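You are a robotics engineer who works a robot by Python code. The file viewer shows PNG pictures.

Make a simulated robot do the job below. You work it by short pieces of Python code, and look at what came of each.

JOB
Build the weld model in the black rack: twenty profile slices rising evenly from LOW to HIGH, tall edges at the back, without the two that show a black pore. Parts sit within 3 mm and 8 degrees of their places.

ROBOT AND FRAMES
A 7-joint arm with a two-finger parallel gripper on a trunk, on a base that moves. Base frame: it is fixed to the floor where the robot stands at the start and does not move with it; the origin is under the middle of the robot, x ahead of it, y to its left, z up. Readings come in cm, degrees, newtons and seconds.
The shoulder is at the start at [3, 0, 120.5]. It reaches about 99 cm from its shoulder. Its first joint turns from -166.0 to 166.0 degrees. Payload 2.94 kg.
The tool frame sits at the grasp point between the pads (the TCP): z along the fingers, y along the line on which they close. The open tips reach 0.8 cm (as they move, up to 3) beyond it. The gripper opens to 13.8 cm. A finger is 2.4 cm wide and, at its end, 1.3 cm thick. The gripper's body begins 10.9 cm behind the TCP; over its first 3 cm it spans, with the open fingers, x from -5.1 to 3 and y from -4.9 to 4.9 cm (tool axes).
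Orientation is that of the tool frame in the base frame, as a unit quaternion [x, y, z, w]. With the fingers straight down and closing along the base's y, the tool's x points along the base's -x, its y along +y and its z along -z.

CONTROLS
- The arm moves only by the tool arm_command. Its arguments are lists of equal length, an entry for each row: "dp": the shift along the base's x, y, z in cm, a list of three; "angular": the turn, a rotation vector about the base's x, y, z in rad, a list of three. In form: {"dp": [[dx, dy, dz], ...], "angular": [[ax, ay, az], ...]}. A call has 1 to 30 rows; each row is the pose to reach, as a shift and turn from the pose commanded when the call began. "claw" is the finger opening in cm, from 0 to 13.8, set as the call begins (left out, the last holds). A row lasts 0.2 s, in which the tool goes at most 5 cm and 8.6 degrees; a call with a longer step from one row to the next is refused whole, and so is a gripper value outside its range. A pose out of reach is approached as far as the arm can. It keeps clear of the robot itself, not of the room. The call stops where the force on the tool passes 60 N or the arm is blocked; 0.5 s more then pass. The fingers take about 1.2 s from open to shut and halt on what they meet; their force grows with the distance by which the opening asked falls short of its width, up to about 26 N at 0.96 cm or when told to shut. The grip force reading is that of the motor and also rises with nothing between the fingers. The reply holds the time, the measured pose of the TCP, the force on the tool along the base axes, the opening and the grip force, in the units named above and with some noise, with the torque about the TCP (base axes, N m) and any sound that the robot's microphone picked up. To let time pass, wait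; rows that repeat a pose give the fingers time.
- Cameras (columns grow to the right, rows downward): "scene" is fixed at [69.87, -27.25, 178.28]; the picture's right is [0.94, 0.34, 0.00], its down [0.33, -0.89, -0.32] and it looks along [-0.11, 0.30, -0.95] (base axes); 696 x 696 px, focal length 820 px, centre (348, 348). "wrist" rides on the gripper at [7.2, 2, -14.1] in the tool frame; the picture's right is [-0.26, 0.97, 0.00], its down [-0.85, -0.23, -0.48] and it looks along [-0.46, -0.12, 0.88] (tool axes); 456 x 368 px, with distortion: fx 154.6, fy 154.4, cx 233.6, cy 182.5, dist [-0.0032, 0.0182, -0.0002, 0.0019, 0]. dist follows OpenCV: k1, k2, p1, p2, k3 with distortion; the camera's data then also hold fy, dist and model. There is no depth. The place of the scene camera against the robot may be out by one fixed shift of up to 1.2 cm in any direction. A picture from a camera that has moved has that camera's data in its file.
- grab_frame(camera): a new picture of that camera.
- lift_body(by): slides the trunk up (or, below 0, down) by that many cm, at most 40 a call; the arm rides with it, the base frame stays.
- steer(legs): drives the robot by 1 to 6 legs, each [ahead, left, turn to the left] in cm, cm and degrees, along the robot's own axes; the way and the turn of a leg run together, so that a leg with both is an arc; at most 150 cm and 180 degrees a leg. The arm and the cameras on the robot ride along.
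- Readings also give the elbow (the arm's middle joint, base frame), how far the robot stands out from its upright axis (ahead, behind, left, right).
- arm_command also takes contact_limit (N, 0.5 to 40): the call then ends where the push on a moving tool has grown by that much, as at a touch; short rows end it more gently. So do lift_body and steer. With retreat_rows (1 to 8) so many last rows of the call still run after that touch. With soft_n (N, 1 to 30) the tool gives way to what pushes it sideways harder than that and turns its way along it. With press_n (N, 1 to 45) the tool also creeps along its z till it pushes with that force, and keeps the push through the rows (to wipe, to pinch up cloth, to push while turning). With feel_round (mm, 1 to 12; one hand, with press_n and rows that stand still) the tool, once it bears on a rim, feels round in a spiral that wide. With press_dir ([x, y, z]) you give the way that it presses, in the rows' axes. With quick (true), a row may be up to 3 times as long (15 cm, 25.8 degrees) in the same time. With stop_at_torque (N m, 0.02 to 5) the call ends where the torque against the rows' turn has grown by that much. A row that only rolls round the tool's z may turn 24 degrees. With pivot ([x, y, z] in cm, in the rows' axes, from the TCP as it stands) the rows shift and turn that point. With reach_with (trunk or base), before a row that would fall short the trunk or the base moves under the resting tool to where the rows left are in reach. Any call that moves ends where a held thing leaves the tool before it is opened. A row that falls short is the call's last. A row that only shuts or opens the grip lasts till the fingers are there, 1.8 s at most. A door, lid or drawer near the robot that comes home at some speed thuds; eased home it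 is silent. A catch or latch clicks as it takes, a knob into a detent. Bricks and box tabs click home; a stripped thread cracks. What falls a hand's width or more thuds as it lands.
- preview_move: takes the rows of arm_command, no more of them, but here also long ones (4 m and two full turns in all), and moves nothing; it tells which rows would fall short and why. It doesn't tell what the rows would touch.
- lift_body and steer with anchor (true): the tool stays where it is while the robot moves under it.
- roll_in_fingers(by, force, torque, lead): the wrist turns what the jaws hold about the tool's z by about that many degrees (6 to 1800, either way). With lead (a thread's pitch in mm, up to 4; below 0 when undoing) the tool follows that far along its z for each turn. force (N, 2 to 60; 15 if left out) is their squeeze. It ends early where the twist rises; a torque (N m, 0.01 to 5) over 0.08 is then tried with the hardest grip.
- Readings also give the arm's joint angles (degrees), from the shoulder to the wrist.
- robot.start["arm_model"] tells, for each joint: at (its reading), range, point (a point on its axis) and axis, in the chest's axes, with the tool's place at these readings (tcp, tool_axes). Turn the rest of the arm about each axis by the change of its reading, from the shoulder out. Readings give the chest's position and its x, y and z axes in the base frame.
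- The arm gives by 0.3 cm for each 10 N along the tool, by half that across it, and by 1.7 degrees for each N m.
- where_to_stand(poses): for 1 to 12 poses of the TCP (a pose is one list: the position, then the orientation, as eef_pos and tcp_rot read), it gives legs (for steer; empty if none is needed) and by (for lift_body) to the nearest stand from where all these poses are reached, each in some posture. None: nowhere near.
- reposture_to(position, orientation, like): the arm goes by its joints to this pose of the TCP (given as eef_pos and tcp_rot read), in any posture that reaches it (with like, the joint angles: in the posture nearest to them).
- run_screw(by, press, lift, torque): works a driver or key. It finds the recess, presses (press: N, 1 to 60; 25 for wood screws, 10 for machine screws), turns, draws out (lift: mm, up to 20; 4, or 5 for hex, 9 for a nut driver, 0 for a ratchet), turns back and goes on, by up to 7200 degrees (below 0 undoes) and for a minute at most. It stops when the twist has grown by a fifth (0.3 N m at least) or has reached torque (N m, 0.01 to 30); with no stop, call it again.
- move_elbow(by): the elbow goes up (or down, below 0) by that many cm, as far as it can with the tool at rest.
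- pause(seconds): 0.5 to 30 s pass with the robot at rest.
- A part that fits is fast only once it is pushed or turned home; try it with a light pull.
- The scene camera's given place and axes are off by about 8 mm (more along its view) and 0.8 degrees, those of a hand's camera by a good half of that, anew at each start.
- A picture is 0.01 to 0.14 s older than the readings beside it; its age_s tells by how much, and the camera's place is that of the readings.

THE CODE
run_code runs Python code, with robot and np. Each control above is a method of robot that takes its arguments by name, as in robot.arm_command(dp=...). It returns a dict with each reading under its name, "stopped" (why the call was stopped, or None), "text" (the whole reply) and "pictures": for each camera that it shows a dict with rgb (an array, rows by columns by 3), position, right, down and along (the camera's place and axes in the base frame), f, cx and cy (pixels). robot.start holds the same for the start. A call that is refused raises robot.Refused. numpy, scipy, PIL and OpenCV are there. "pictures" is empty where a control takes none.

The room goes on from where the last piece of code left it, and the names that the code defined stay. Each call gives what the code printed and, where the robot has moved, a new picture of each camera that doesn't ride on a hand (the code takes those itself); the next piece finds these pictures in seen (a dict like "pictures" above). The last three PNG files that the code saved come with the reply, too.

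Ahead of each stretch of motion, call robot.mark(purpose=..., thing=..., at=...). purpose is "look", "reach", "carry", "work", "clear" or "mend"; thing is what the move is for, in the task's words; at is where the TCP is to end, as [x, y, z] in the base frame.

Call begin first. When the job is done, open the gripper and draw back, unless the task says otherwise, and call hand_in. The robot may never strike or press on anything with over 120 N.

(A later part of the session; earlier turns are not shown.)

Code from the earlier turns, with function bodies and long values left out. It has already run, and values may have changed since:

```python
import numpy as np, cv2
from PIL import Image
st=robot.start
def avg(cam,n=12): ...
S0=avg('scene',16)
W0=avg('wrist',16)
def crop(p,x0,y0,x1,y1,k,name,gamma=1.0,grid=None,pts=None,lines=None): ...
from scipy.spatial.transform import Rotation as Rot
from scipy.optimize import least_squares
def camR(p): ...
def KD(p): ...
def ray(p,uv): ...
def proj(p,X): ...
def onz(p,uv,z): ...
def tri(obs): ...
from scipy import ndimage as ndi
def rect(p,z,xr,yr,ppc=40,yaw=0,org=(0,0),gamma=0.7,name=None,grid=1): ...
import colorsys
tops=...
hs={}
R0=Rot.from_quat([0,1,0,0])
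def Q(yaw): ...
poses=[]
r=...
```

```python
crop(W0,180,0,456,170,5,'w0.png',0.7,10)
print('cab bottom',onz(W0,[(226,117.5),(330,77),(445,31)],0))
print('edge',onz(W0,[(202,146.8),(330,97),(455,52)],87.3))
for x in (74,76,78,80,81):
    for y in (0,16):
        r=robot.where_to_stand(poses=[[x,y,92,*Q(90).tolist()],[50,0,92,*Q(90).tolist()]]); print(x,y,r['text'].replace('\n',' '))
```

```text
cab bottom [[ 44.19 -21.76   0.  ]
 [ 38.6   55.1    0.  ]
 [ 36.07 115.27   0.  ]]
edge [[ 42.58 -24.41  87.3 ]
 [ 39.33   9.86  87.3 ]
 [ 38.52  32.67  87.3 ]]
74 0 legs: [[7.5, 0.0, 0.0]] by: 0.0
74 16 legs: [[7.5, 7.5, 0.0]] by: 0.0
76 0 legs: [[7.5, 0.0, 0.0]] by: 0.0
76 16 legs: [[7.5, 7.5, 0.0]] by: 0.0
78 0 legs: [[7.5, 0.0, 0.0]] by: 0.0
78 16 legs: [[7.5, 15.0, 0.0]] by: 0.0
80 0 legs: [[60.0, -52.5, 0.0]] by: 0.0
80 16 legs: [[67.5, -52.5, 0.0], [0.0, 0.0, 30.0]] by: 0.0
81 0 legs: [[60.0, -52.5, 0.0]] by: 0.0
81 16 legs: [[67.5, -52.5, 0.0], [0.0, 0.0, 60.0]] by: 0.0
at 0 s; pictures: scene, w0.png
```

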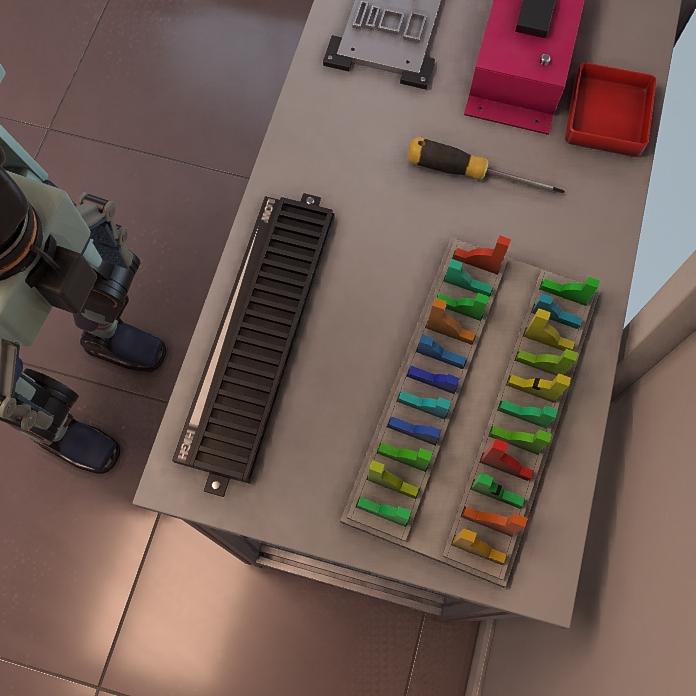

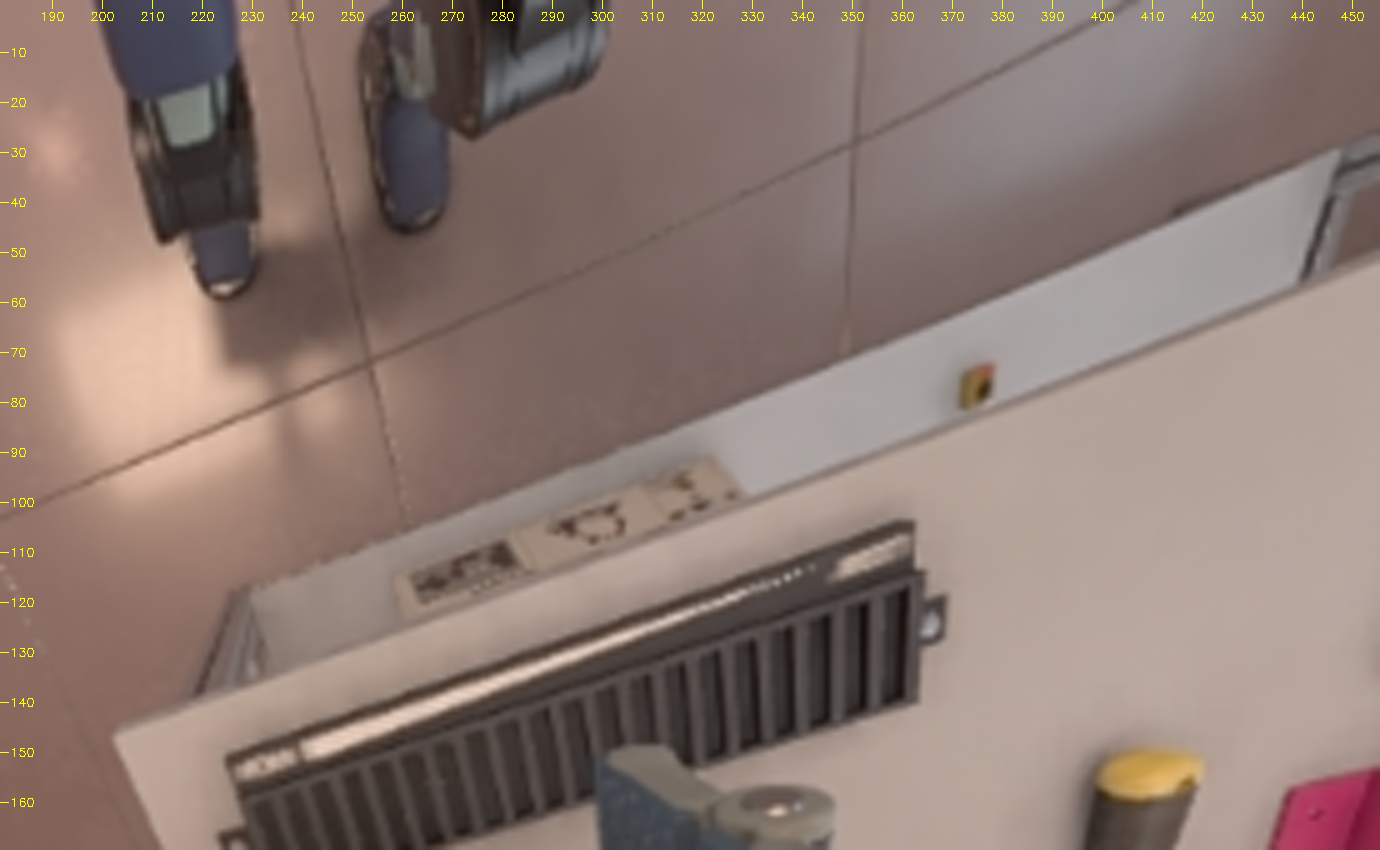

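```python
robot.mark(purpose='reach',thing='lowest profile slice (step up to the bench so that both tray rows are in reach)',at=[51.2,-14.7,116.3])
r=robot.steer(legs=[[10.5,0,0]]); print(r['text'])
W1=avg('wrist',16); S1=avg('scene',8)
print({k:v for k,v in W1.items() if k not in('rgb','r')})
crop(W1,0,0,456,368,3,'w0.png',0.8,20)
```

```text
clock: 1.4
eef_pos: [51.24, -14.64, 116.29]
tcp_rot: [-0.001, 1.0, -0.001, 0.0]
ft_force: [0.7, -0.2, -0.5]
torque: [-0.01, 0.06, 0.05]
gripper_width: 13.77
finger_force: 0.0
joint angles: [11.8, 6.7, -10.2, 109.6, 1.3, 63.8, -22.5]
elbow: [20.67, -1.88, 155.87]
trunk travel left (down, up): [-42.5, 2.9]
robot x, y, heading: [10.36, -0.27, 0.1]
stands out: [45.8, 28.3, 28.3, 28.3]
chest position: [10.54, -0.01, 120.54]
chest axes: [[1.0, 0.0019, -0.0005], [-0.0019, 1.0, 0.0], [0.0005, 0.0, 1.0]]
{'position': array([ 44.01, -12.66, 130.34]), 'right': array([ 0.26,  0.97, -0.  ]), 'down': array([ 0.85, -0.23,  0.48]), 'along': array([ 0.46, -0.12, -0.88]), 'f': 154.6, 'cx': 233.6, 'cy': 182.5, 'fy': 154.4, 'dist': array([-0.  ,  0.02, -0.  ,  0.  ,  0.  ]), 'model': 'radial', 'age_s': 0.038, 'std': np.float32(3.7881796)}
at 1 s; pictures: scene, w0.png
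```

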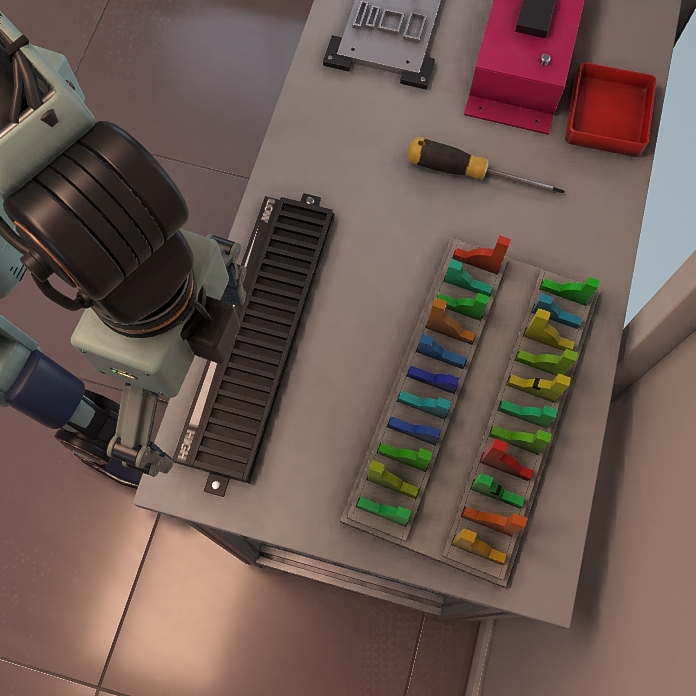

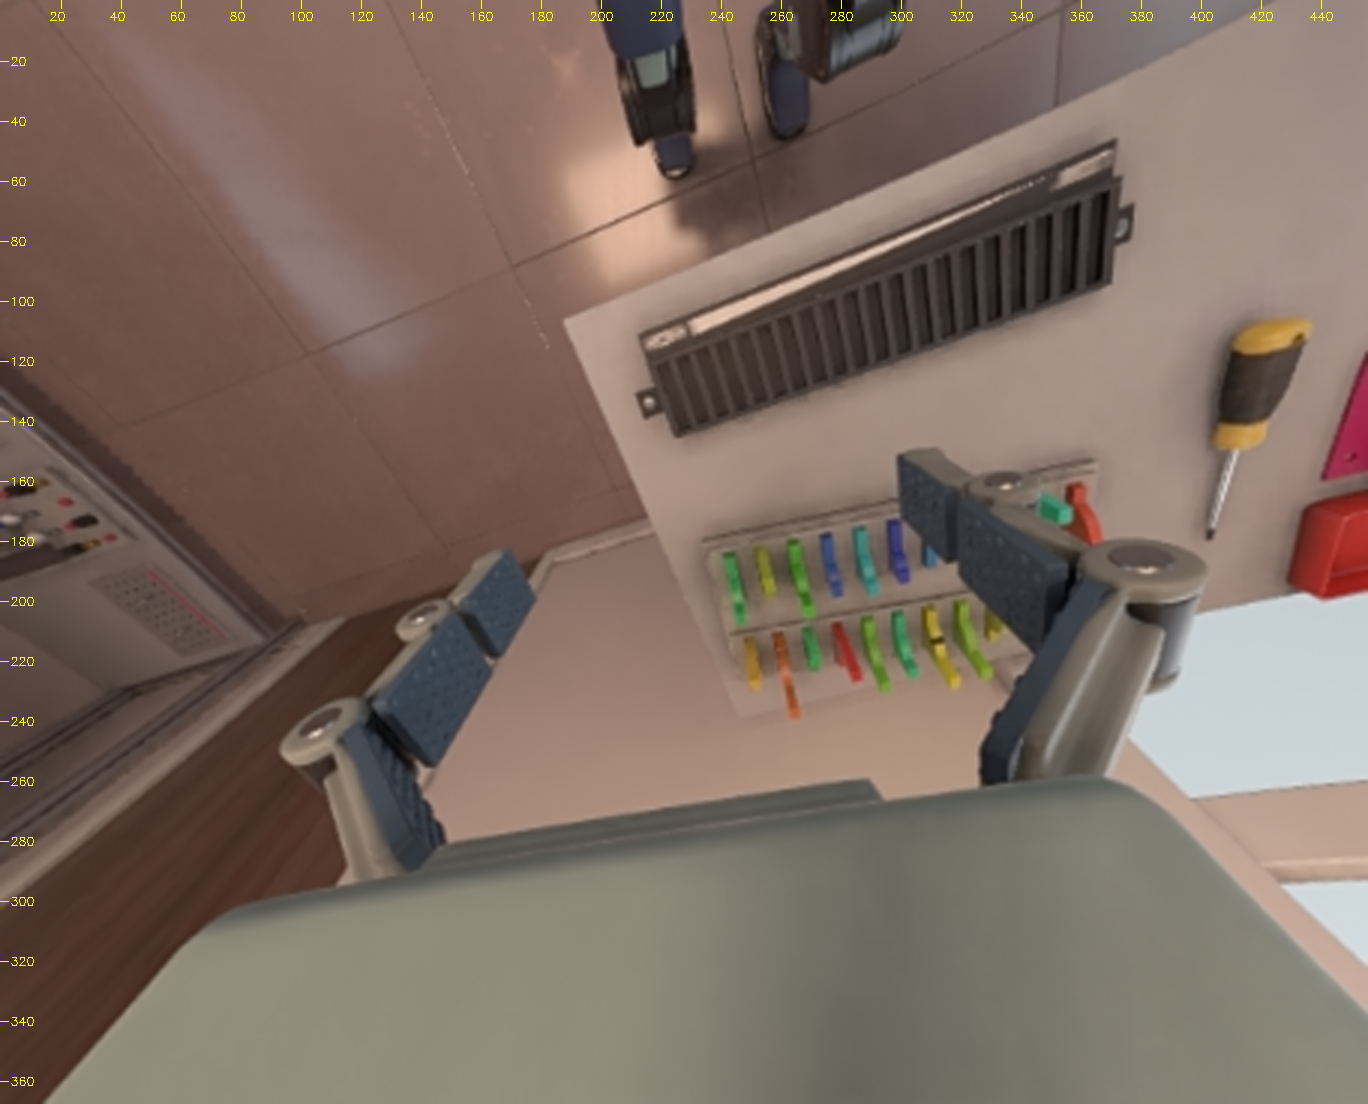

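```python
def avg(cam,n=12):
    ims=[];ps=[]
    for i in range(n):
        p=robot.grab_frame(camera=cam)['pictures'][cam]; ims.append(p['rgb'].astype(np.float32)); ps.append(p)
    q=dict(p); q['rgb']=np.mean(ims,0)
    for k in ('position','right','down','along'): q[k]=np.mean([np.array(a[k],float) for a in ps],0)
    q['pstd']=np.std([a['position'] for a in ps],0)
    return q
def RY(yaw): return Rot.from_euler('z',yaw,degrees=True)*R0
def yaw_of(q):
    M=Rot.from_quat(q).as_matrix(); return np.degrees(np.arctan2(-M[0,1],M[1,1]))
def tilt_of(q):
    M=Rot.from_quat(q).as_matrix(); return np.degrees(M[:2,2])
cmd={'p':np.array(r['eef_pos'],float),'yaw':0.1}
LOG=[]
def show(r,tag=''):
    print(tag,'t',r['clock'],'pos',r['eef_pos'],'yaw %.2f'%yaw_of(r['tcp_rot']),'tilt',tilt_of(r['tcp_rot']),'F',r['ft_force'],'w',r['gripper_width'],'ff',r['finger_force'],'stop',r['stopped'], [l for l in r['text'].split('\n') if 'sound' in l.lower() or 'hear' in l.lower() or 'short' in l.lower()])
def send(P,Y,claw=None,tag='',**kw):
    """P,Y: absolute rows (position, yaw deg)"""
    P=np.array(P,float).reshape(-1,3);Y=np.array(Y,float).reshape(-1)
    a=dict(dp=(P-cmd['p']).round(4).tolist(),angular=[[0,0,float(np.radians(y-cmd['yaw']))] for y in Y])
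    if claw is not None: a['claw']=float(claw)
    r=robot.arm_command(**a,**kw)
    if r['stopped']:
        cmd['p']=np.array(r['eef_pos'],float); 
        y=yaw_of(r['tcp_rot']); cmd['yaw']=y
    else: cmd['p']=P[-1].copy(); cmd['yaw']=float(Y[-1])
    LOG.append((tag,cmd['p'].copy(),cmd['yaw'],{k:v for k,v in r.items() if k!='pictures'})); show(r,tag); return r
def line(p,yaw,v=3.5,w=8.0,nmin=2):
    p=np.array(p,float); d=np.linalg.norm(p-cmd['p']); dy=abs(yaw-cmd['yaw'])
    for n in range(nmin,31):
        t=np.arange(n+1)/n; s=0.5*t+0.5*(3*t*t-2*t**3); m=np.diff(s).max()
        if m*d<=v and m*dy<=w: break
    s=s[1:]
    return cmd['p']+s[:,None]*(p-cmd['p']), cmd['yaw']+s*(yaw-cmd['yaw'])
robot.mark(purpose='reach',thing='lowest profile slice (dark blue)',at=[69.7,0.6,92.2])
r=send(*line([60,-7.5,108],42),claw=7.6,tag='way1'); W2=avg('wrist',16)
r=send(*line([69.4,0.5,101.5],88.8),tag='way2'); W3=avg('wrist',16); S3=avg('scene',8)
print(r['text']); print(W2['pstd'],W3['pstd'])
crop(W2,0,0,456,368,3,'w0.png',0.8,20);crop(W3,0,0,456,368,3,'w1.png',0.8,20)
```

```text
way1 t 3.4 pos [60.11, -7.35, 108.07] yaw 41.84 tilt [-0.04  0.11] F [-0.4, -0.2, 0.5] w 7.63 ff 0.0 stop None []
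way2 t 5.6 pos [69.29, 0.44, 101.63] yaw 88.79 tilt [ 0.24 -0.08] F [-0.9, 0.0, 0.2] w 7.63 ff 0.1 stop None []
clock: 5.6
eef_pos: [69.29, 0.44, 101.63]
tcp_rot: [-0.7, 0.715, -0.002, 0.001]
ft_force: [-0.9, 0.0, 0.2]
torque: [-0.04, -0.04, -0.02]
gripper_width: 7.63
finger_force: 0.1
joint angles: [6.7, 39.4, 10.5, 86.5, -8.1, 54.7, -82.6]
elbow: [39.16, -2.55, 146.17]
joints allow a turn about the tool's z of: [300.0, -120.0]
trunk travel left (down, up): [-42.5, 2.9]
robot x, y, heading: [10.43, -0.0, 0.2]
stands out: [64.9, 28.3, 28.3, 28.3]
chest position: [10.54, -0.01, 120.54]
chest axes: [[1.0, 0.0019, 0.0001], [-0.0019, 1.0, 0.0], [-0.0001, 0.0, 1.0]]
[0. 0. 0.] [0. 0. 0.]
at 6 s; pictures: scene, w0.png, w1.png
```

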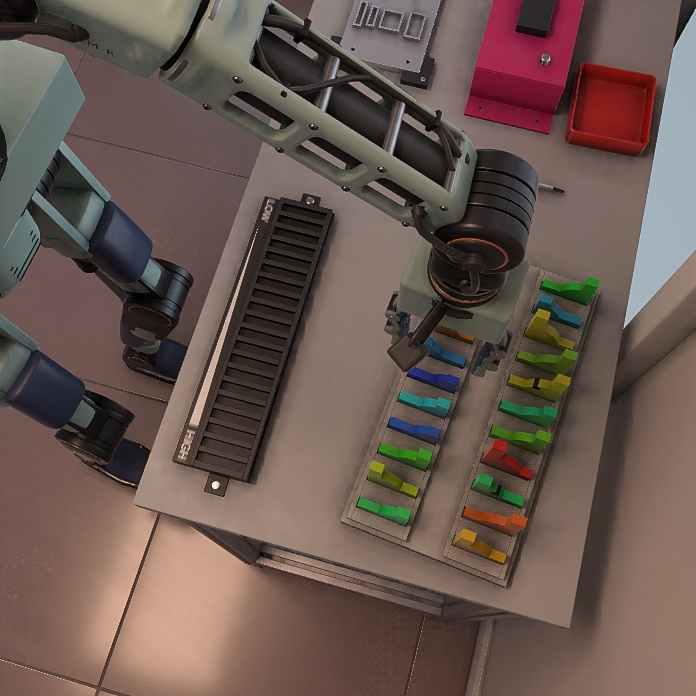

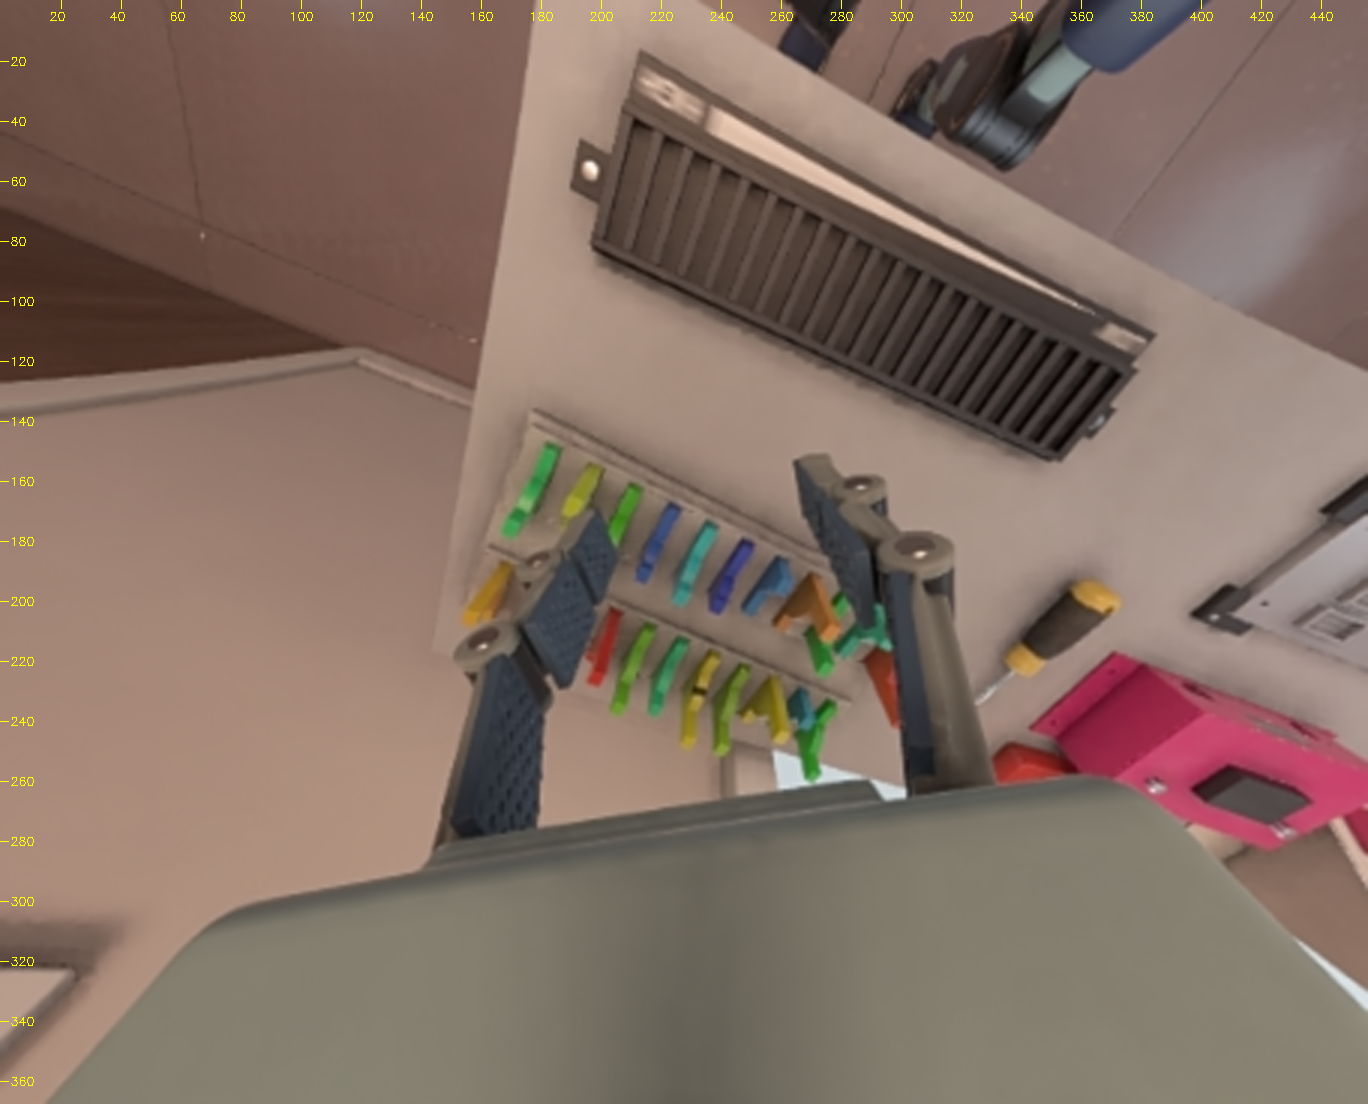

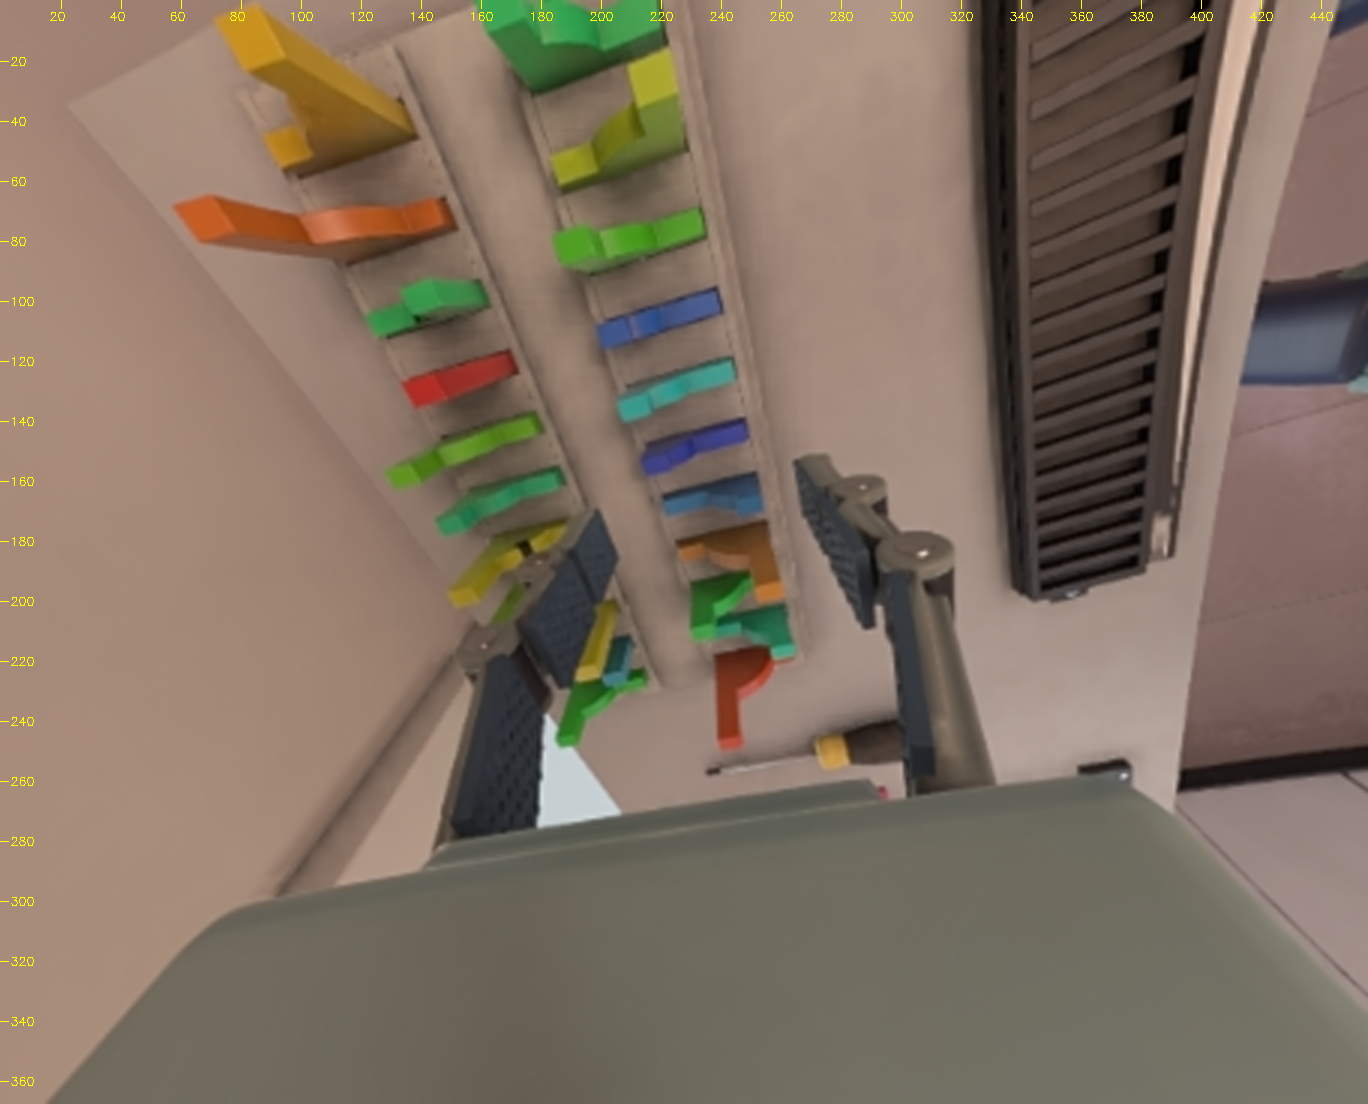

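```python
def corr(p,c):
    """c: 6 params, rotation (deg) and shift (cm) in the camera's own axes"""
    R=camR(p); q=dict(p); R2=Rot.from_rotvec(np.radians(c[:3])).as_matrix().T@R
    q['right'],q['down'],q['along']=R2; q['position']=np.array(p['position'],float)+R.T@np.array(c[3:6]); return q
IM={'S0':S0,'W0':W0,'W1':W1,'W2':W2,'W3':W3}
obs={'screwL':{'S0':(309.6,200),'W0':(365.7,123.8),'W1':(373.7,74.3),'W2':(365.3,140),'W3':(357.7,197.7)},
'screwH':{'S0':(215.3,484.7),'W0':(227,168.8),'W1':(216,134),'W2':(196.7,56.3)},
'tc':{'S0':(132,503.3),'W0':(202,146.8),'W1':(187.3,106)},
'plateL':{'S0':(264.7,195.8),'W0':(362.3,103.4),'W1':(371.7,46),'W2':(385.3,111.3),'W3':(391.3,184.7)},
'plateH':{'S0':(171.7,460),'W0':(224.3,151),'W1':(212.7,111.3),'W2':(213,16.7)},
'tf':{'S0':(570,627),'W0':(252,255.5),'W1':(246.3,238.3),'W2':(143.7,216.3),'W3':(21.7,34)},
'B10':{'S0':tops['B10'],'W3':(81.3,11.3),'W2':(156.7,205.7),'W1':(251,227.7)},
'B9':{'S0':tops['B9'],'W3':(69,72.7),'W1':(264.3,237)},
'A9':{'S0':tops['A9'],'W3':(217.3,25.3)},'A0':{'S0':tops['A0'],'W3':(243.3,247)},
'B0':{'S0':tops['B0'],'W3':(189,246.3),'W2':(270.3,257.7)},'A3':{'S0':tops['A3'],'W3':(256,196.7),'W2':(276.7,211)},'A8':{'S0':tops['A8'],'W3':(190.3,82)}}
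names=list(obs); X0=np.array([tri([(IM[i],uv) for i,uv in obs[n].items()])[0] for n in names])
def res(x):
    cs,cw=x[:6],x[6:12]; X=x[12:].reshape(-1,3); out=[]
    C={k:corr(p,cs if k[0]=='S' else cw) for k,p in IM.items()}
    for n,P in zip(names,X):
        for i,uv in obs[n].items(): out+=list((proj(C[i],P)[0]-uv)/0.5)
    return np.r_[out,cs[:3]/0.6,cs[3:]/1.0,cw[:3]/0.35,cw[3:]/0.3]
s=least_squares(res,np.r_[np.zeros(12),X0.ravel()],loss='soft_l1')
print(s.x[:6],s.x[6:12],np.sqrt(np.mean(s.fun**2))*0.5)
sd=np.sqrt(np.diag(np.linalg.inv(s.jac.T@s.jac))); print(sd[:12])
for n,P,e in zip(names,s.x[12:].reshape(-1,3),sd[12:].reshape(-1,3)): print(n,P,e)
cs0,cw0=s.x[:6].copy(),s.x[6:12].copy()
Sc=corr(S0,cs0)
rect(Sc,88.6,(40,58),(-22,22),36,name='s1.png',gamma=0.6)
rect(Sc,88.6,(62,88),(-20,22),38,name='s2.png');
crop(W3,130,60,290,260,8,'w1.png',0.8,10)
```

```text
[ 0.83 -0.18  0.22 -0.16  1.5  -1.51] [-0.2  -0.06 -0.36  0.15  0.01  0.05] 0.3258237497851936
[0.33 0.31 0.29 0.5  0.55 0.5  0.15 0.21 0.27 0.17 0.2  0.28]
screwL [47.8  17.71 88.67] [0.11 0.14 0.39]
screwH [ 50.71 -19.25  88.41] [0.13 0.16 0.41]
tc [ 42.71 -24.24  87.81] [0.16 0.19 0.45]
plateL [42.58 15.89 89.33] [0.12 0.12 0.37]
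plateH [ 45.23 -18.42  88.96] [0.14 0.16 0.41]
tf [ 91.6  -20.28  87.93] [0.3  0.23 0.4 ]
B10 [ 77.96 -16.14  96.61] [0.2  0.18 0.35]
B9 [ 82.21 -13.06  96.9 ] [0.22 0.18 0.35]
A9 [ 67.13 -12.68  96.09] [0.14 0.14 0.38]
A0 [72.04 15.76 97.34] [0.16 0.24 0.39]
B0 [82.86 15.42 95.06] [0.22 0.25 0.39]
A3 [67.67  6.43 96.74] [0.12 0.16 0.39]
A8 [71.41 -9.56 95.31] [0.16 0.14 0.42]
at 6 s; pictures: s1.png, s2.png, w1.png
```

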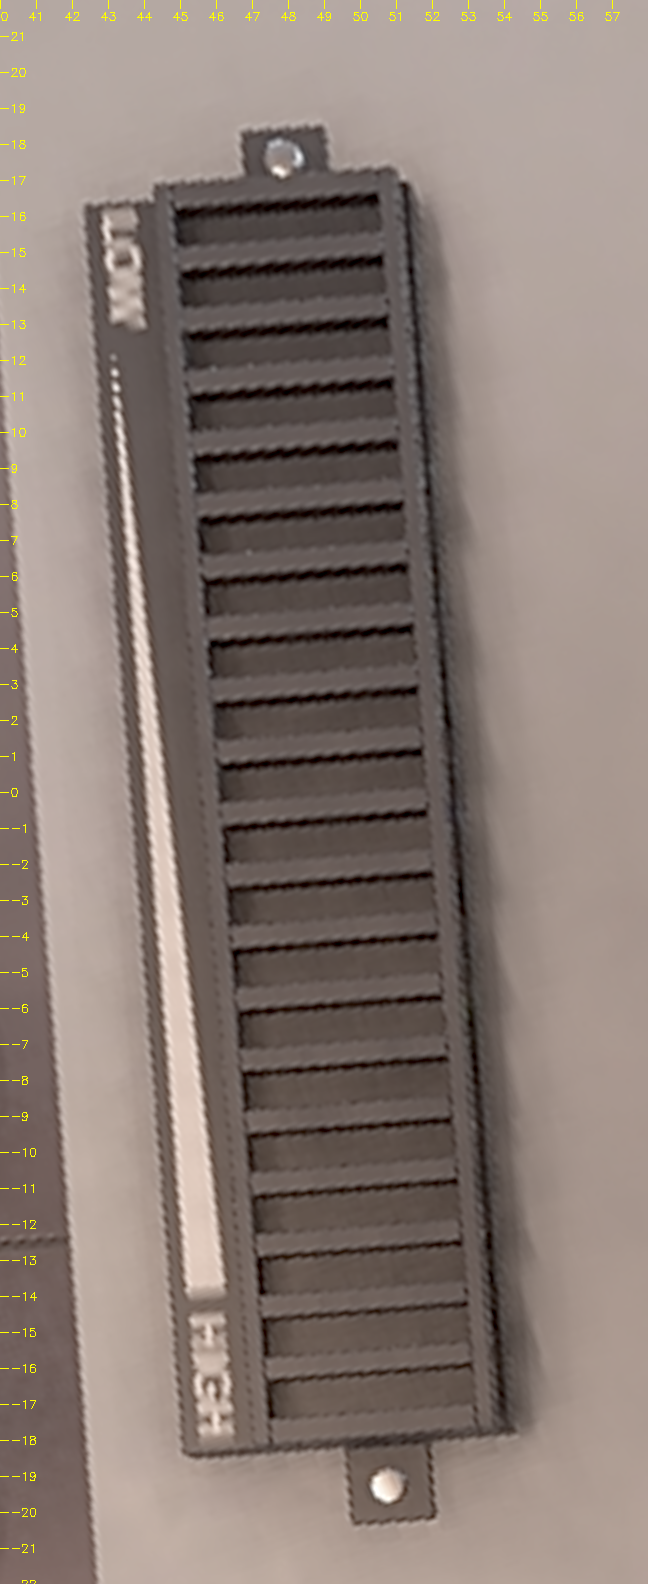

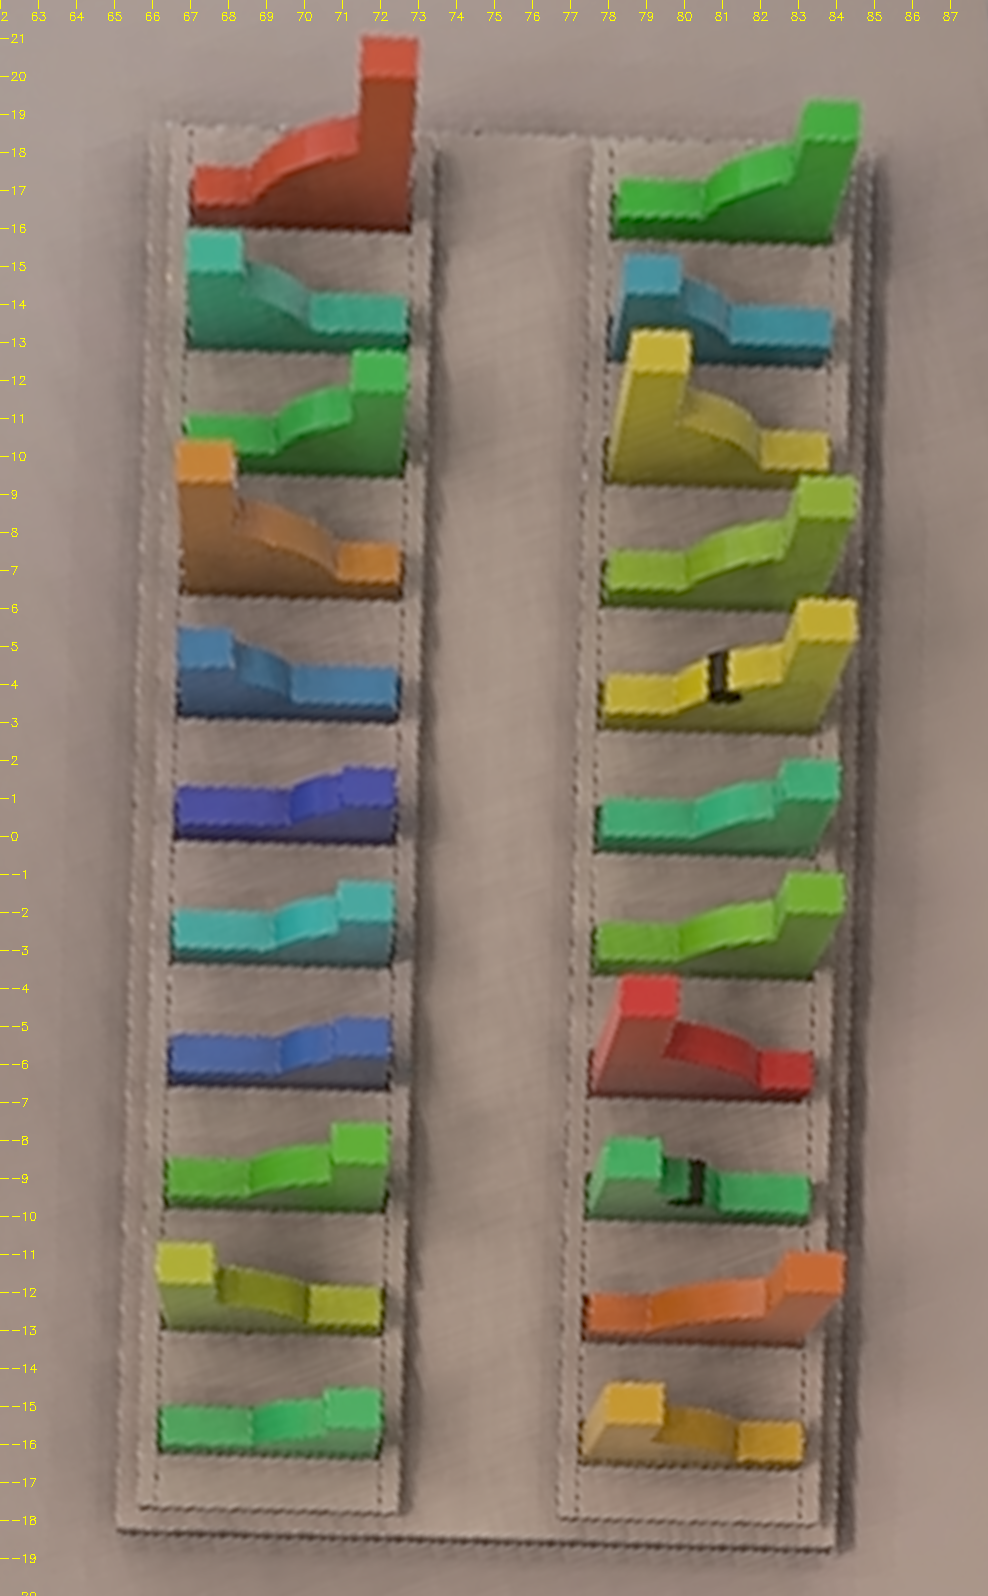

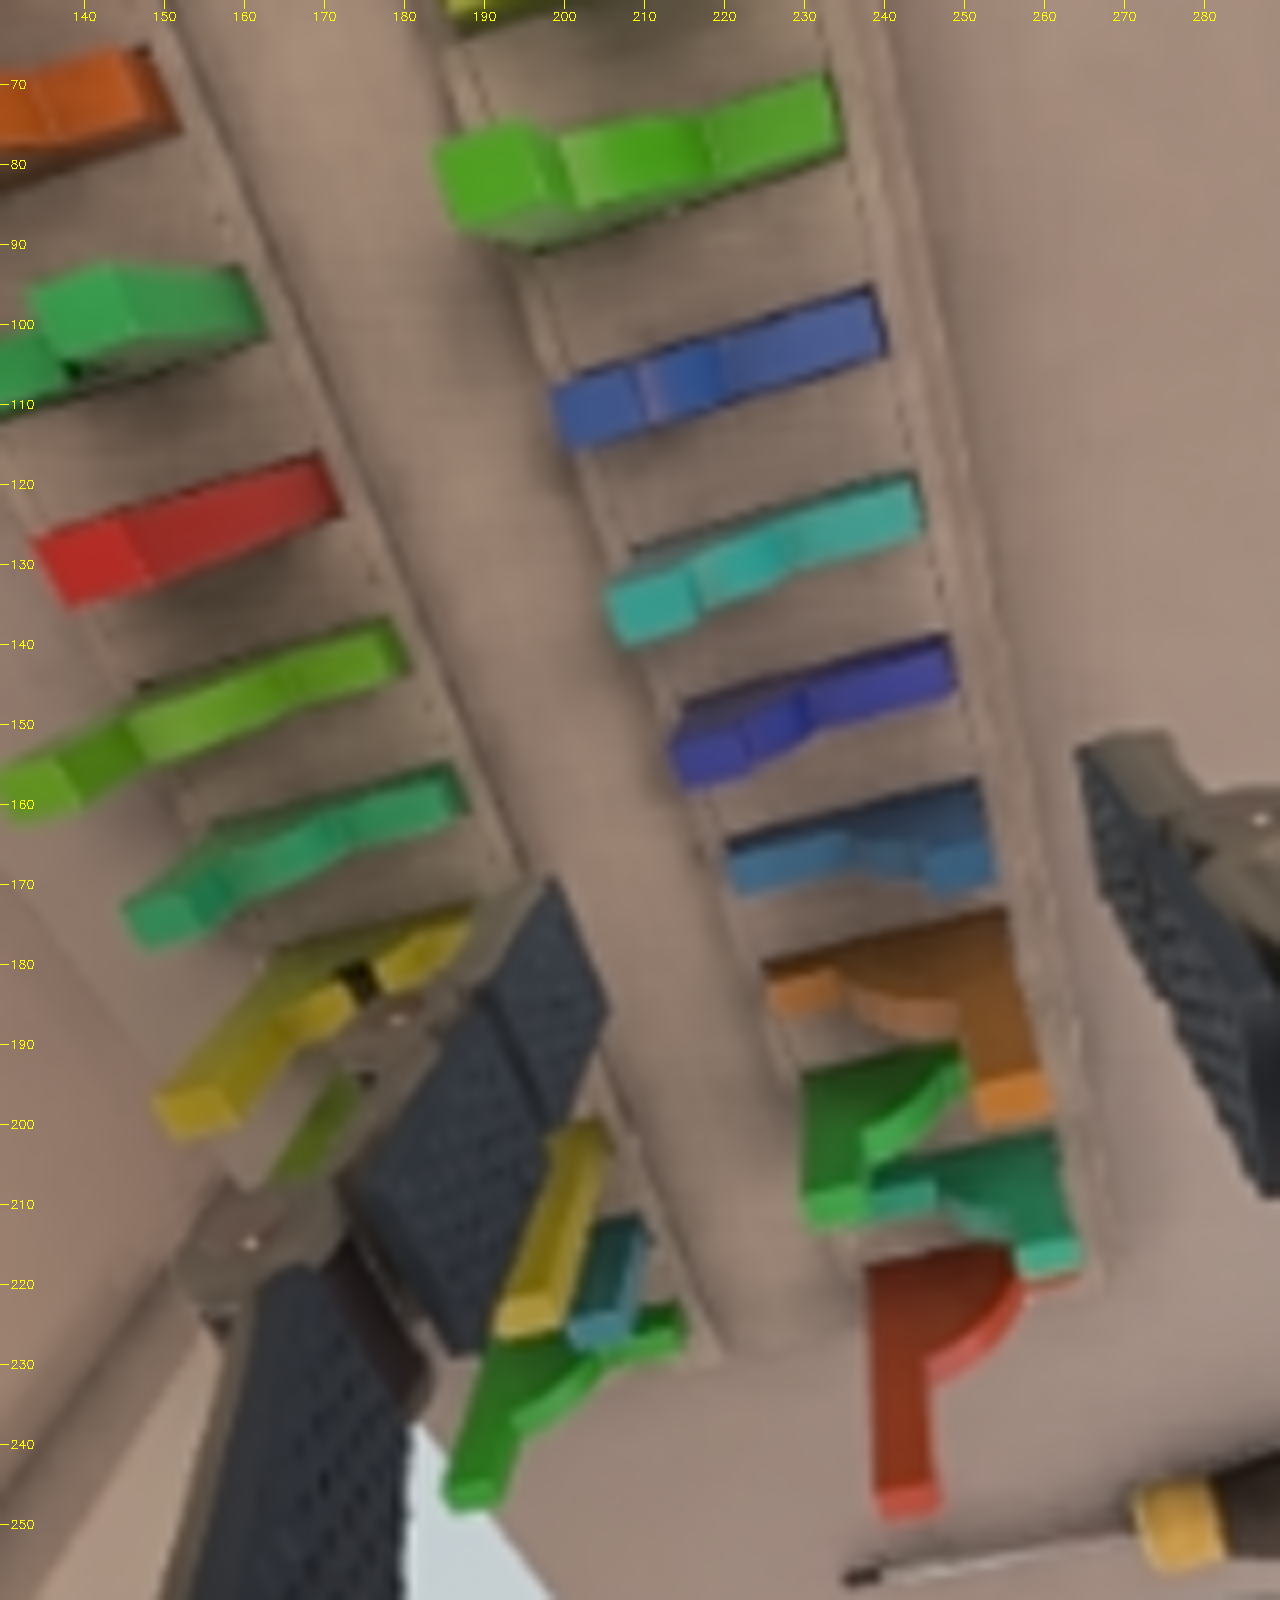

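```python
order=['A5','A7','A4','B1','A6','A1','B5','A10','A2','B0','A8','B6','B3','A9','B2','B10','A3','B9','A0','B7']
rank={k:i for i,k in enumerate(order)}; rank['B8']=7; rank['B4']=14
FL={'A1','A3','A4','A9','B1','B2','B7','B8','B10'}
ALL=[r_+str(i) for r_ in 'AB' for i in range(11)]
# nominal mount from the start picture
_Rt=Rot.from_quat(st['tcp_rot']).as_matrix()
MR=np.array([[-0.2620,0.9651,0.0],[-0.8490,-0.2307,-0.4755],[-0.4590,-0.1241,0.8797]])
def nominal_mount():
    out=[];pos=[]
    for W,rr in ((W2,LOG[0][3]),(W3,LOG[1][3]),(W0,st)):
        Rt=Rot.from_quat(rr['tcp_rot']).as_matrix(); out.append(camR(W)@Rt); pos.append(Rt.T@(W['position']-rr['eef_pos']))
    return out,pos
o,p_=nominal_mount(); print(np.round(np.mean(o,0),4).tolist(),p_)
MR=Rot.from_matrix(o).mean().as_matrix(); MP=np.mean(p_,0)
def tool_of(W):
    Rt=camR(W).T@MR; return np.array(W['position'])-Rt@MP,Rt
PAR={'cs':cs0.copy(),'cw':cw0.copy(),'tray':np.array([75.0,0.05,-1.4,3.2,5.5,89.4]),'sl':np.array([5.6,1.0,1.4,90.3]),
 'rack':np.array([49.25,-0.77,4.5,1.7,89.4]),'slot':np.array([5.8,1.2,3.4,17.1,88.6])}
for k in ALL: PAR['s'+k]=np.array([0,0,92.65+0.26*rank[k]])
def R2(a): a=np.radians(a); return np.array([[np.cos(a),-np.sin(a),0],[np.sin(a),np.cos(a),0],[0,0,1]])
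def tray_frame(P,k):
    t=P['tray']; R=R2(t[2]); d=P['s'+k]
    o=np.array([t[0],t[1],0])+R@np.array([(-1 if k[0]=='A' else 1)*t[4]+d[0],(5-int(k[1:]))*t[3]+d[1],0])
    return o,(R2(t[2]+180) if k in FL else R)
def rack_frame(P,i=9.5):
    t=P['rack']; R=R2(t[2]); return np.array([t[0],t[1],0])+R@np.array([0,(9.5-i)*t[3],0]),R
def slice_frame(P,k,where):
    if where=='tray': return tray_frame(P,k)
    o,R=rack_frame(P,rank[k]); d=P['r'+k]; return o+R@np.array([d[0],d[1],0])+[0,0,P['dz'][0]],R
def bead(k): return 1.35+1.5*rank[k]/19
def slice_segs(P,k,where):
    L,T,pw,zl=P['sl']; h=P['s'+k][2]; a=L/2;b=T/2; zt=P['tray'][5]; toe=a-pw-bead(k)-0.25; zb=zl+bead(k)+0.3
    S=[[(a,-b,h),(a,b,h)],[(a-pw,-b,h),(a-pw,b,h)],[(a-pw,-b,h),(a,-b,h)],[(a-pw,b,h),(a,b,h)],
       [(-a,-b,zl),(-a,b,zl)],[(-a,-b,zl),(toe,-b,zl)],[(-a,b,zl),(toe,b,zl)],
       [(a,-b,zl),(a,-b,h)],[(a,b,zl),(a,b,h)],[(a-pw,-b,min(zb,h)),(a-pw,-b,h)],[(a-pw,b,min(zb,h)),(a-pw,b,h)]]
    o,R=slice_frame(P,k,where); return np.array(S)@R.T+o
def rack_segs(P):
    sl,sw,ow,ol,zf=P['slot']; z=P['rack'][4]; p=P['rack'][3]; S=[]
    for i in range(20):
        y=(9.5-i)*p; a=sl/2;b=sw/2
        S+=[[(-a,y+b,z),(a,y+b,z)],[(a,y+b,z),(a,y-b,z)],[(a,y-b,z),(-a,y-b,z)],[(-a,y-b,z),(-a,y+b,z)]]
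    o,R=rack_frame(P); return np.array(S)@R.T+o
def occluders(P,state):
    B=[];L,T,pw,zl=P['sl'];a=L/2;b=T/2
    for k,wh in state.items():
        o,R=slice_frame(P,k,wh); bl=bead(k); h=P['s'+k][2]
        for lo,hi in [((-a,-b,88),(a,b,zl)),((a-pw,-b,88),(a,b,h)),((a-pw-0.8*bl,-b,88),(a-pw+.1,b,zl+0.55*bl)),((a-pw-0.45*bl,-b,88),(a-pw+.1,b,min(h-.1,zl+0.95*bl)))]:
            B.append((o,R,np.array(lo),np.array(hi),k))
    return B
def hand_boxes(W,w,held=False):
    o,R=tool_of(W); B=[]
    for s in (1,-1):
        for lo,hi in [((-1.5,w/2-0.3,-6.5),(1.6,w/2+2.8,3.3 if w<10 else 1.3)),((-1.6,min(w/2-0.6,2.6),-12),(1.9,w/2+3.2,-4.3))]:
            lo=np.array(lo);hi=np.array(hi)
            if s<0: lo[1],hi[1]=-hi[1],-lo[1]
            B.append((o,R,lo,hi,'hand'))
    if held: B.append((o,R,np.array([-0.9,-3,-7]),np.array([0.9,3,4.3]),'hand'))
    return B
def blocked(X,C,B,own=None,grow=0.15):
    bl=np.zeros(len(X),bool)
    for o,R,lo,hi,k in B:
        g=-0.02 if k==own else grow
        x=(X-o)@R; d=(C-X)@R; d=np.where(abs(d)<1e-9,1e-9,d)
        t1=(lo-g-x)/d;t2=(hi+g-x)/d; tn=np.minimum(t1,t2).max(1); tf=np.maximum(t1,t2).min(1)
        bl|=(tf>np.maximum(tn,0))&(tn<1)
    return bl
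VIEWS={}
def addview(n,p,w=None,state=None,held=False,mask=None):
    VIEWS[n]=dict(p=p,w=w,state=dict(state),held=held,mask=mask)
    if n[0]=='W': PAR['n'+n]=np.zeros(6)
def cam(P,n):
    p=VIEWS[n]['p']
    return corr(p,P['cs']) if n[0]=='S' else corr(p,P['cw']+P['n'+n])
STATE={k:'tray' for k in ALL}
addview('S0',S0,state=STATE);addview('W0',W0,13.77,STATE);addview('W1',W1,13.77,STATE);addview('W2',W2,7.63,STATE);addview('W3',W3,7.63,STATE)
def getsegs(P,obj,state): return rack_segs(P) if obj=='rack' else slice_segs(P,obj,state[obj])
def measure(P,n,rad=1.5):
    V=VIEWS[n]; c=cam(P,n); im=V['p']['rgb'].astype(np.float32); H,Wd=im.shape[:2]
    B=occluders(P,V['state'])+(hand_boxes(V['p'],V['w'],V['held']) if n[0]=='W' else [])
    co=[ndi.spline_filter(im[...,j],3) for j in range(3)]; out={}
    for obj in ['rack']+list(V['state']):
        S=getsegs(P,obj,V['state'])
        if ((S.reshape(-1,3)-c['position'])@c['along']).min()<3: 
            if obj!='rack': continue
        a=proj(c,S[:,0]);b=proj(c,S[:,1]); ln=np.linalg.norm(b-a,axis=1); idx=[];tt=[]
        for j in range(len(S)):
            if ln[j]<3.5 or ln[j]>200 or ((S[j]-c['position'])@c['along']).min()<3: continue
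            m=int(max(1,min(6,(ln[j]-3)//2.5))); e=1.6/ln[j]
            for t in e+(1-2*e)*(np.arange(m)+.5)/m: idx.append(j);tt.append(t)
        if not idx: continue
        idx=np.array(idx);tt=np.array(tt); X=S[idx,0]*(1-tt[:,None])+S[idx,1]*tt[:,None]
        uv=proj(c,X); dv=proj(c,X+0.01*(S[idx,1]-S[idx,0]))-uv; dv/=np.linalg.norm(dv,axis=1)[:,None]; nr=np.c_[-dv[:,1],dv[:,0]]
        ok=(uv[:,0]>4)&(uv[:,0]<Wd-5)&(uv[:,1]>4)&(uv[:,1]<H-5)&~blocked(X,c['position'],B,obj)
        if n[0]=='W': ok&=uv[:,1]<np.maximum(255,296-(uv[:,0]-80)*0.2)
        if V['mask'] is not None: ok&=V['mask'][np.clip(uv[:,1].round().astype(int),0,H-1),np.clip(uv[:,0].round().astype(int),0,Wd-1)]
        if obj!='rack':
            # keep silhouette edges only: one side of the edge must be free of the slice itself
            own=[x for x in B if x[4]==obj]; sil=[]
            for sg in (1,-1):
                d=ray(c,uv+sg*0.7*nr); far=c['position']+d*((P['tray'][5]-c['position'][2])/d[:,2])[:,None]
                sil.append(blocked(far,c['position'],own,None,0.0))
            ok&=sil[0]^sil[1]
        idx,tt,uv,dv,nr=idx[ok],tt[ok],uv[ok],dv[ok],nr[ok]
        if not len(idx): continue
        ss=np.arange(-rad,rad+1e-6,0.1); prof=0
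        for al in (-0.8,0,0.8):
            g=lambda off:np.stack([ndi.map_coordinates(cj,[(uv[:,1]+al*dv[:,1])[:,None]+nr[:,1:2]*(ss+off),(uv[:,0]+al*dv[:,0])[:,None]+nr[:,0:1]*(ss+off)],order=3,prefilter=False) for cj in co],-1)
            prof=prof+(g(0.5)-g(-0.5))/3
        if obj=='rack':
            cen=proj(c,S.reshape(20,8,3).mean(1))[idx//4]; sg=np.sign(((uv-cen)*nr).sum(1)); G=prof.mean(-1)*sg[:,None]; thr=2.5
        else:
            ch=prof-prof.mean(-1,keepdims=True); G=np.sqrt((ch**2).sum(-1)+0.3*prof.mean(-1)**2); thr=8
        j=G.argmax(1); ok=(j>0)&(j<len(ss)-1)&(G.max(1)>thr)
        out[obj]=(idx[ok],tt[ok],(uv+nr*ss[j][:,None])[ok],nr[ok])
    return out
PRI={'cs':(0,[.6]*3+[1.]*3),'cw':(0,[.35]*3+[.3]*3)}
def fit(P,M,free,sig=0.35,extra=None,nsig=(0.04,0.03)):
    keys=list(free); x0=np.concatenate([P[k] for k in keys]); sz=np.cumsum([0]+[len(P[k]) for k in keys])
    def unpack(x):
        Pq=dict(P)
        for i,k in enumerate(keys): Pq[k]=x[sz[i]:sz[i+1]]
        return Pq
    def f(x,detail=False):
        Pq=unpack(x); out=[];cache={};det={}
        for n,m in M.items():
            c=cam(Pq,n); Xs=[];us=[];ns=[];lab=[]
            for obj,(idx,tt,uv,nr) in m.items():
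                key=(obj,VIEWS[n]['state'].get(obj))
                if key not in cache: cache[key]=getsegs(Pq,obj,VIEWS[n]['state'])
                S=cache[key]; Xs.append(S[idx,0]*(1-tt[:,None])+S[idx,1]*tt[:,None]);us.append(uv);ns.append(nr);lab+=[obj=='rack']*len(idx)
            e=((proj(c,np.vstack(Xs))-np.vstack(us))*np.vstack(ns)).sum(1); lab=np.array(lab); det[n]=(e,lab)
            e=e/sig; e=np.sign(e)*np.sqrt(np.log1p(e*e)); out.append(e*np.where(lab,0.4,0.6))
        if detail: return det
        for k in keys:
            v=Pq[k]
            if k in PRI: out.append((v-PRI[k][0])/np.array(PRI[k][1]))
            elif k[0]=='n': out.append(v/np.array([nsig[0]]*3+[nsig[1]]*3))
            elif k[1:] in ALL and k[0]=='s': out.append(v[:2]/0.03)
            elif k[1:] in ALL and k[0]=='r': out.append(v[:2]/0.2)
            else: out.append((v-P[k])/1.0)
        if extra: out.append(extra(Pq))
        return np.concatenate(out)
    s=least_squares(f,x0,max_nfev=12,x_scale='jac'); Pq=unpack(s.x)
    sd=np.sqrt(np.diag(np.linalg.pinv(s.jac.T@s.jac)))
    return Pq,{k:sd[sz[i]:sz[i+1]] for i,k in enumerate(keys)},f(s.x,True)
import time;t0=time.time()
for it,(rad,free) in enumerate([(2.0,['tray','rack']),(1.8,['cs','cw','tray','rack','sl','slot']),(1.3,None),(1.0,None)]):
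    M={n:measure(PAR,n,rad) for n in VIEWS}
    PAR,SD,det=fit(PAR,M,free or list(PAR))
    print(it,time.time()-t0,{n:(len(e),round(float(np.median(abs(e[~l]))),2),round(float(np.median(abs(e[l]))),2)) for n,(e,l) in det.items()})
np.set_printoptions(precision=3)
for k in PAR:
    if k[1:] not in ALL: print(k,PAR[k],SD[k])
for k in order+['B8','B4']: print(k,PAR['s'+k])
def overlay(n,box,k,name,P=None):
    P=P or PAR; c=cam(P,n); m=measure(P,n); pts=[]
    for obj,(idx,tt,uv,nr) in m.items():
        S=getsegs(P,obj,VIEWS[n]['state']); pts+=list(proj(c,S[idx,0]*(1-tt[:,None])+S[idx,1]*tt[:,None]))
    crop(VIEWS[n]['p'],*box,k,name,0.7,20,pts=pts)
overlay('W3',(50,0,410,260),4,'w1.png'); overlay('S0',(160,180,610,590),3,'s1.png')
```

```text
[[-0.2624, 0.9649, -0.0024], [-0.8481, -0.2318, -0.4765], [-0.4603, -0.123, 0.8792]] [array([  7.4 ,   1.88, -14.07]), array([  7.28,   1.79, -14.07]), array([  7.21,   1.94, -14.09])]
0 1.684471607208252 {'S0': (670, 0.4, 0.33), 'W0': (235, 0.18, 0.19), 'W1': (307, 0.14, 0.21), 'W2': (366, 0.36, 0.18), 'W3': (410, 0.51, 0.18)}
1 4.856063604354858 {'S0': (688, 0.11, 0.12), 'W0': (244, 0.13, 0.1), 'W1': (296, 0.07, 0.14), 'W2': (370, 0.15, 0.19), 'W3': (485, 0.15, 0.19)}
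2 10.277170419692993 {'S0': (661, 0.07, 0.11), 'W0': (233, 0.13, 0.09), 'W1': (296, 0.09, 0.12), 'W2': (355, 0.09, 0.17), 'W3': (466, 0.09, 0.19)}
3 16.297580003738403 {'S0': (658, 0.09, 0.1), 'W0': (228, 0.1, 0.1), 'W1': (301, 0.1, 0.1), 'W2': (352, 0.1, 0.2), 'W3': (457, 0.1, 0.2)}
cs [ 0.52   0.183  0.164 -0.73   1.004 -1.69 ] [0.117 0.142 0.198 0.251 0.214 0.36 ]
cw [-0.042 -0.147 -0.416  0.207  0.039  0.145] [0.092 0.13  0.186 0.096 0.151 0.238]
tray [75.04  -0.112 -1.53   3.189  5.486 89.4  ] [0.1   0.1   0.206 0.012 0.023 1.   ]
sl [ 5.556  0.963  1.358 90.82 ] [0.026 0.015 0.013 0.292]
rack [49.321 -0.812  4.475  1.694 89.89 ] [0.048 0.049 0.211 0.006 0.292]
slot [ 5.711  1.127  3.4   17.1   88.6  ] [0.028 0.011 1.    1.    1.   ]
nW0 [ 0.002  0.    -0.02   0.    -0.005  0.008] [0.038 0.035 0.037 0.028 0.028 0.028]
nW1 [ 0.012  0.007 -0.003  0.002 -0.007 -0.006] [0.037 0.036 0.037 0.027 0.028 0.028]
nW2 [-0.019 -0.01   0.012 -0.007  0.018 -0.001] [0.036 0.034 0.034 0.024 0.025 0.025]
nW3 [ 0.005  0.001  0.005  0.008 -0.007  0.   ] [0.039 0.038 0.034 0.029 0.029 0.027]
A5 [ 0.005  0.002 92.622]
A7 [ 0.005  0.005 92.885]
A4 [-0.007 -0.    93.144]
B1 [ 0.007 -0.001 93.397]
A6 [-0.002  0.005 93.634]
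A1 [ 0.003  0.003 93.995]
B5 [-0.002  0.001 94.092]
A10 [-0.007 -0.002 94.387]
A2 [-0.003 -0.001 94.653]
B0 [-0.009 -0.007 94.837]
A8 [-0.007 -0.002 95.173]
B6 [ 0.003 -0.    95.353]
B3 [-0.002  0.002 95.627]
A9 [-0.001 -0.004 95.934]
B2 [-0.002  0.005 96.169]
B10 [ 0.002  0.003 96.366]
A3 [ 0.015 -0.001 96.729]
B9 [ 0.006 -0.001 96.859]
A0 [ 0.    -0.003 97.11 ]
B7 [-0.002 -0.006 97.407]
B8 [ 0.001 -0.002 94.374]
B4 [-0.003  0.005 96.14 ]
at 6 s; pictures: w1.png, s1.png
```

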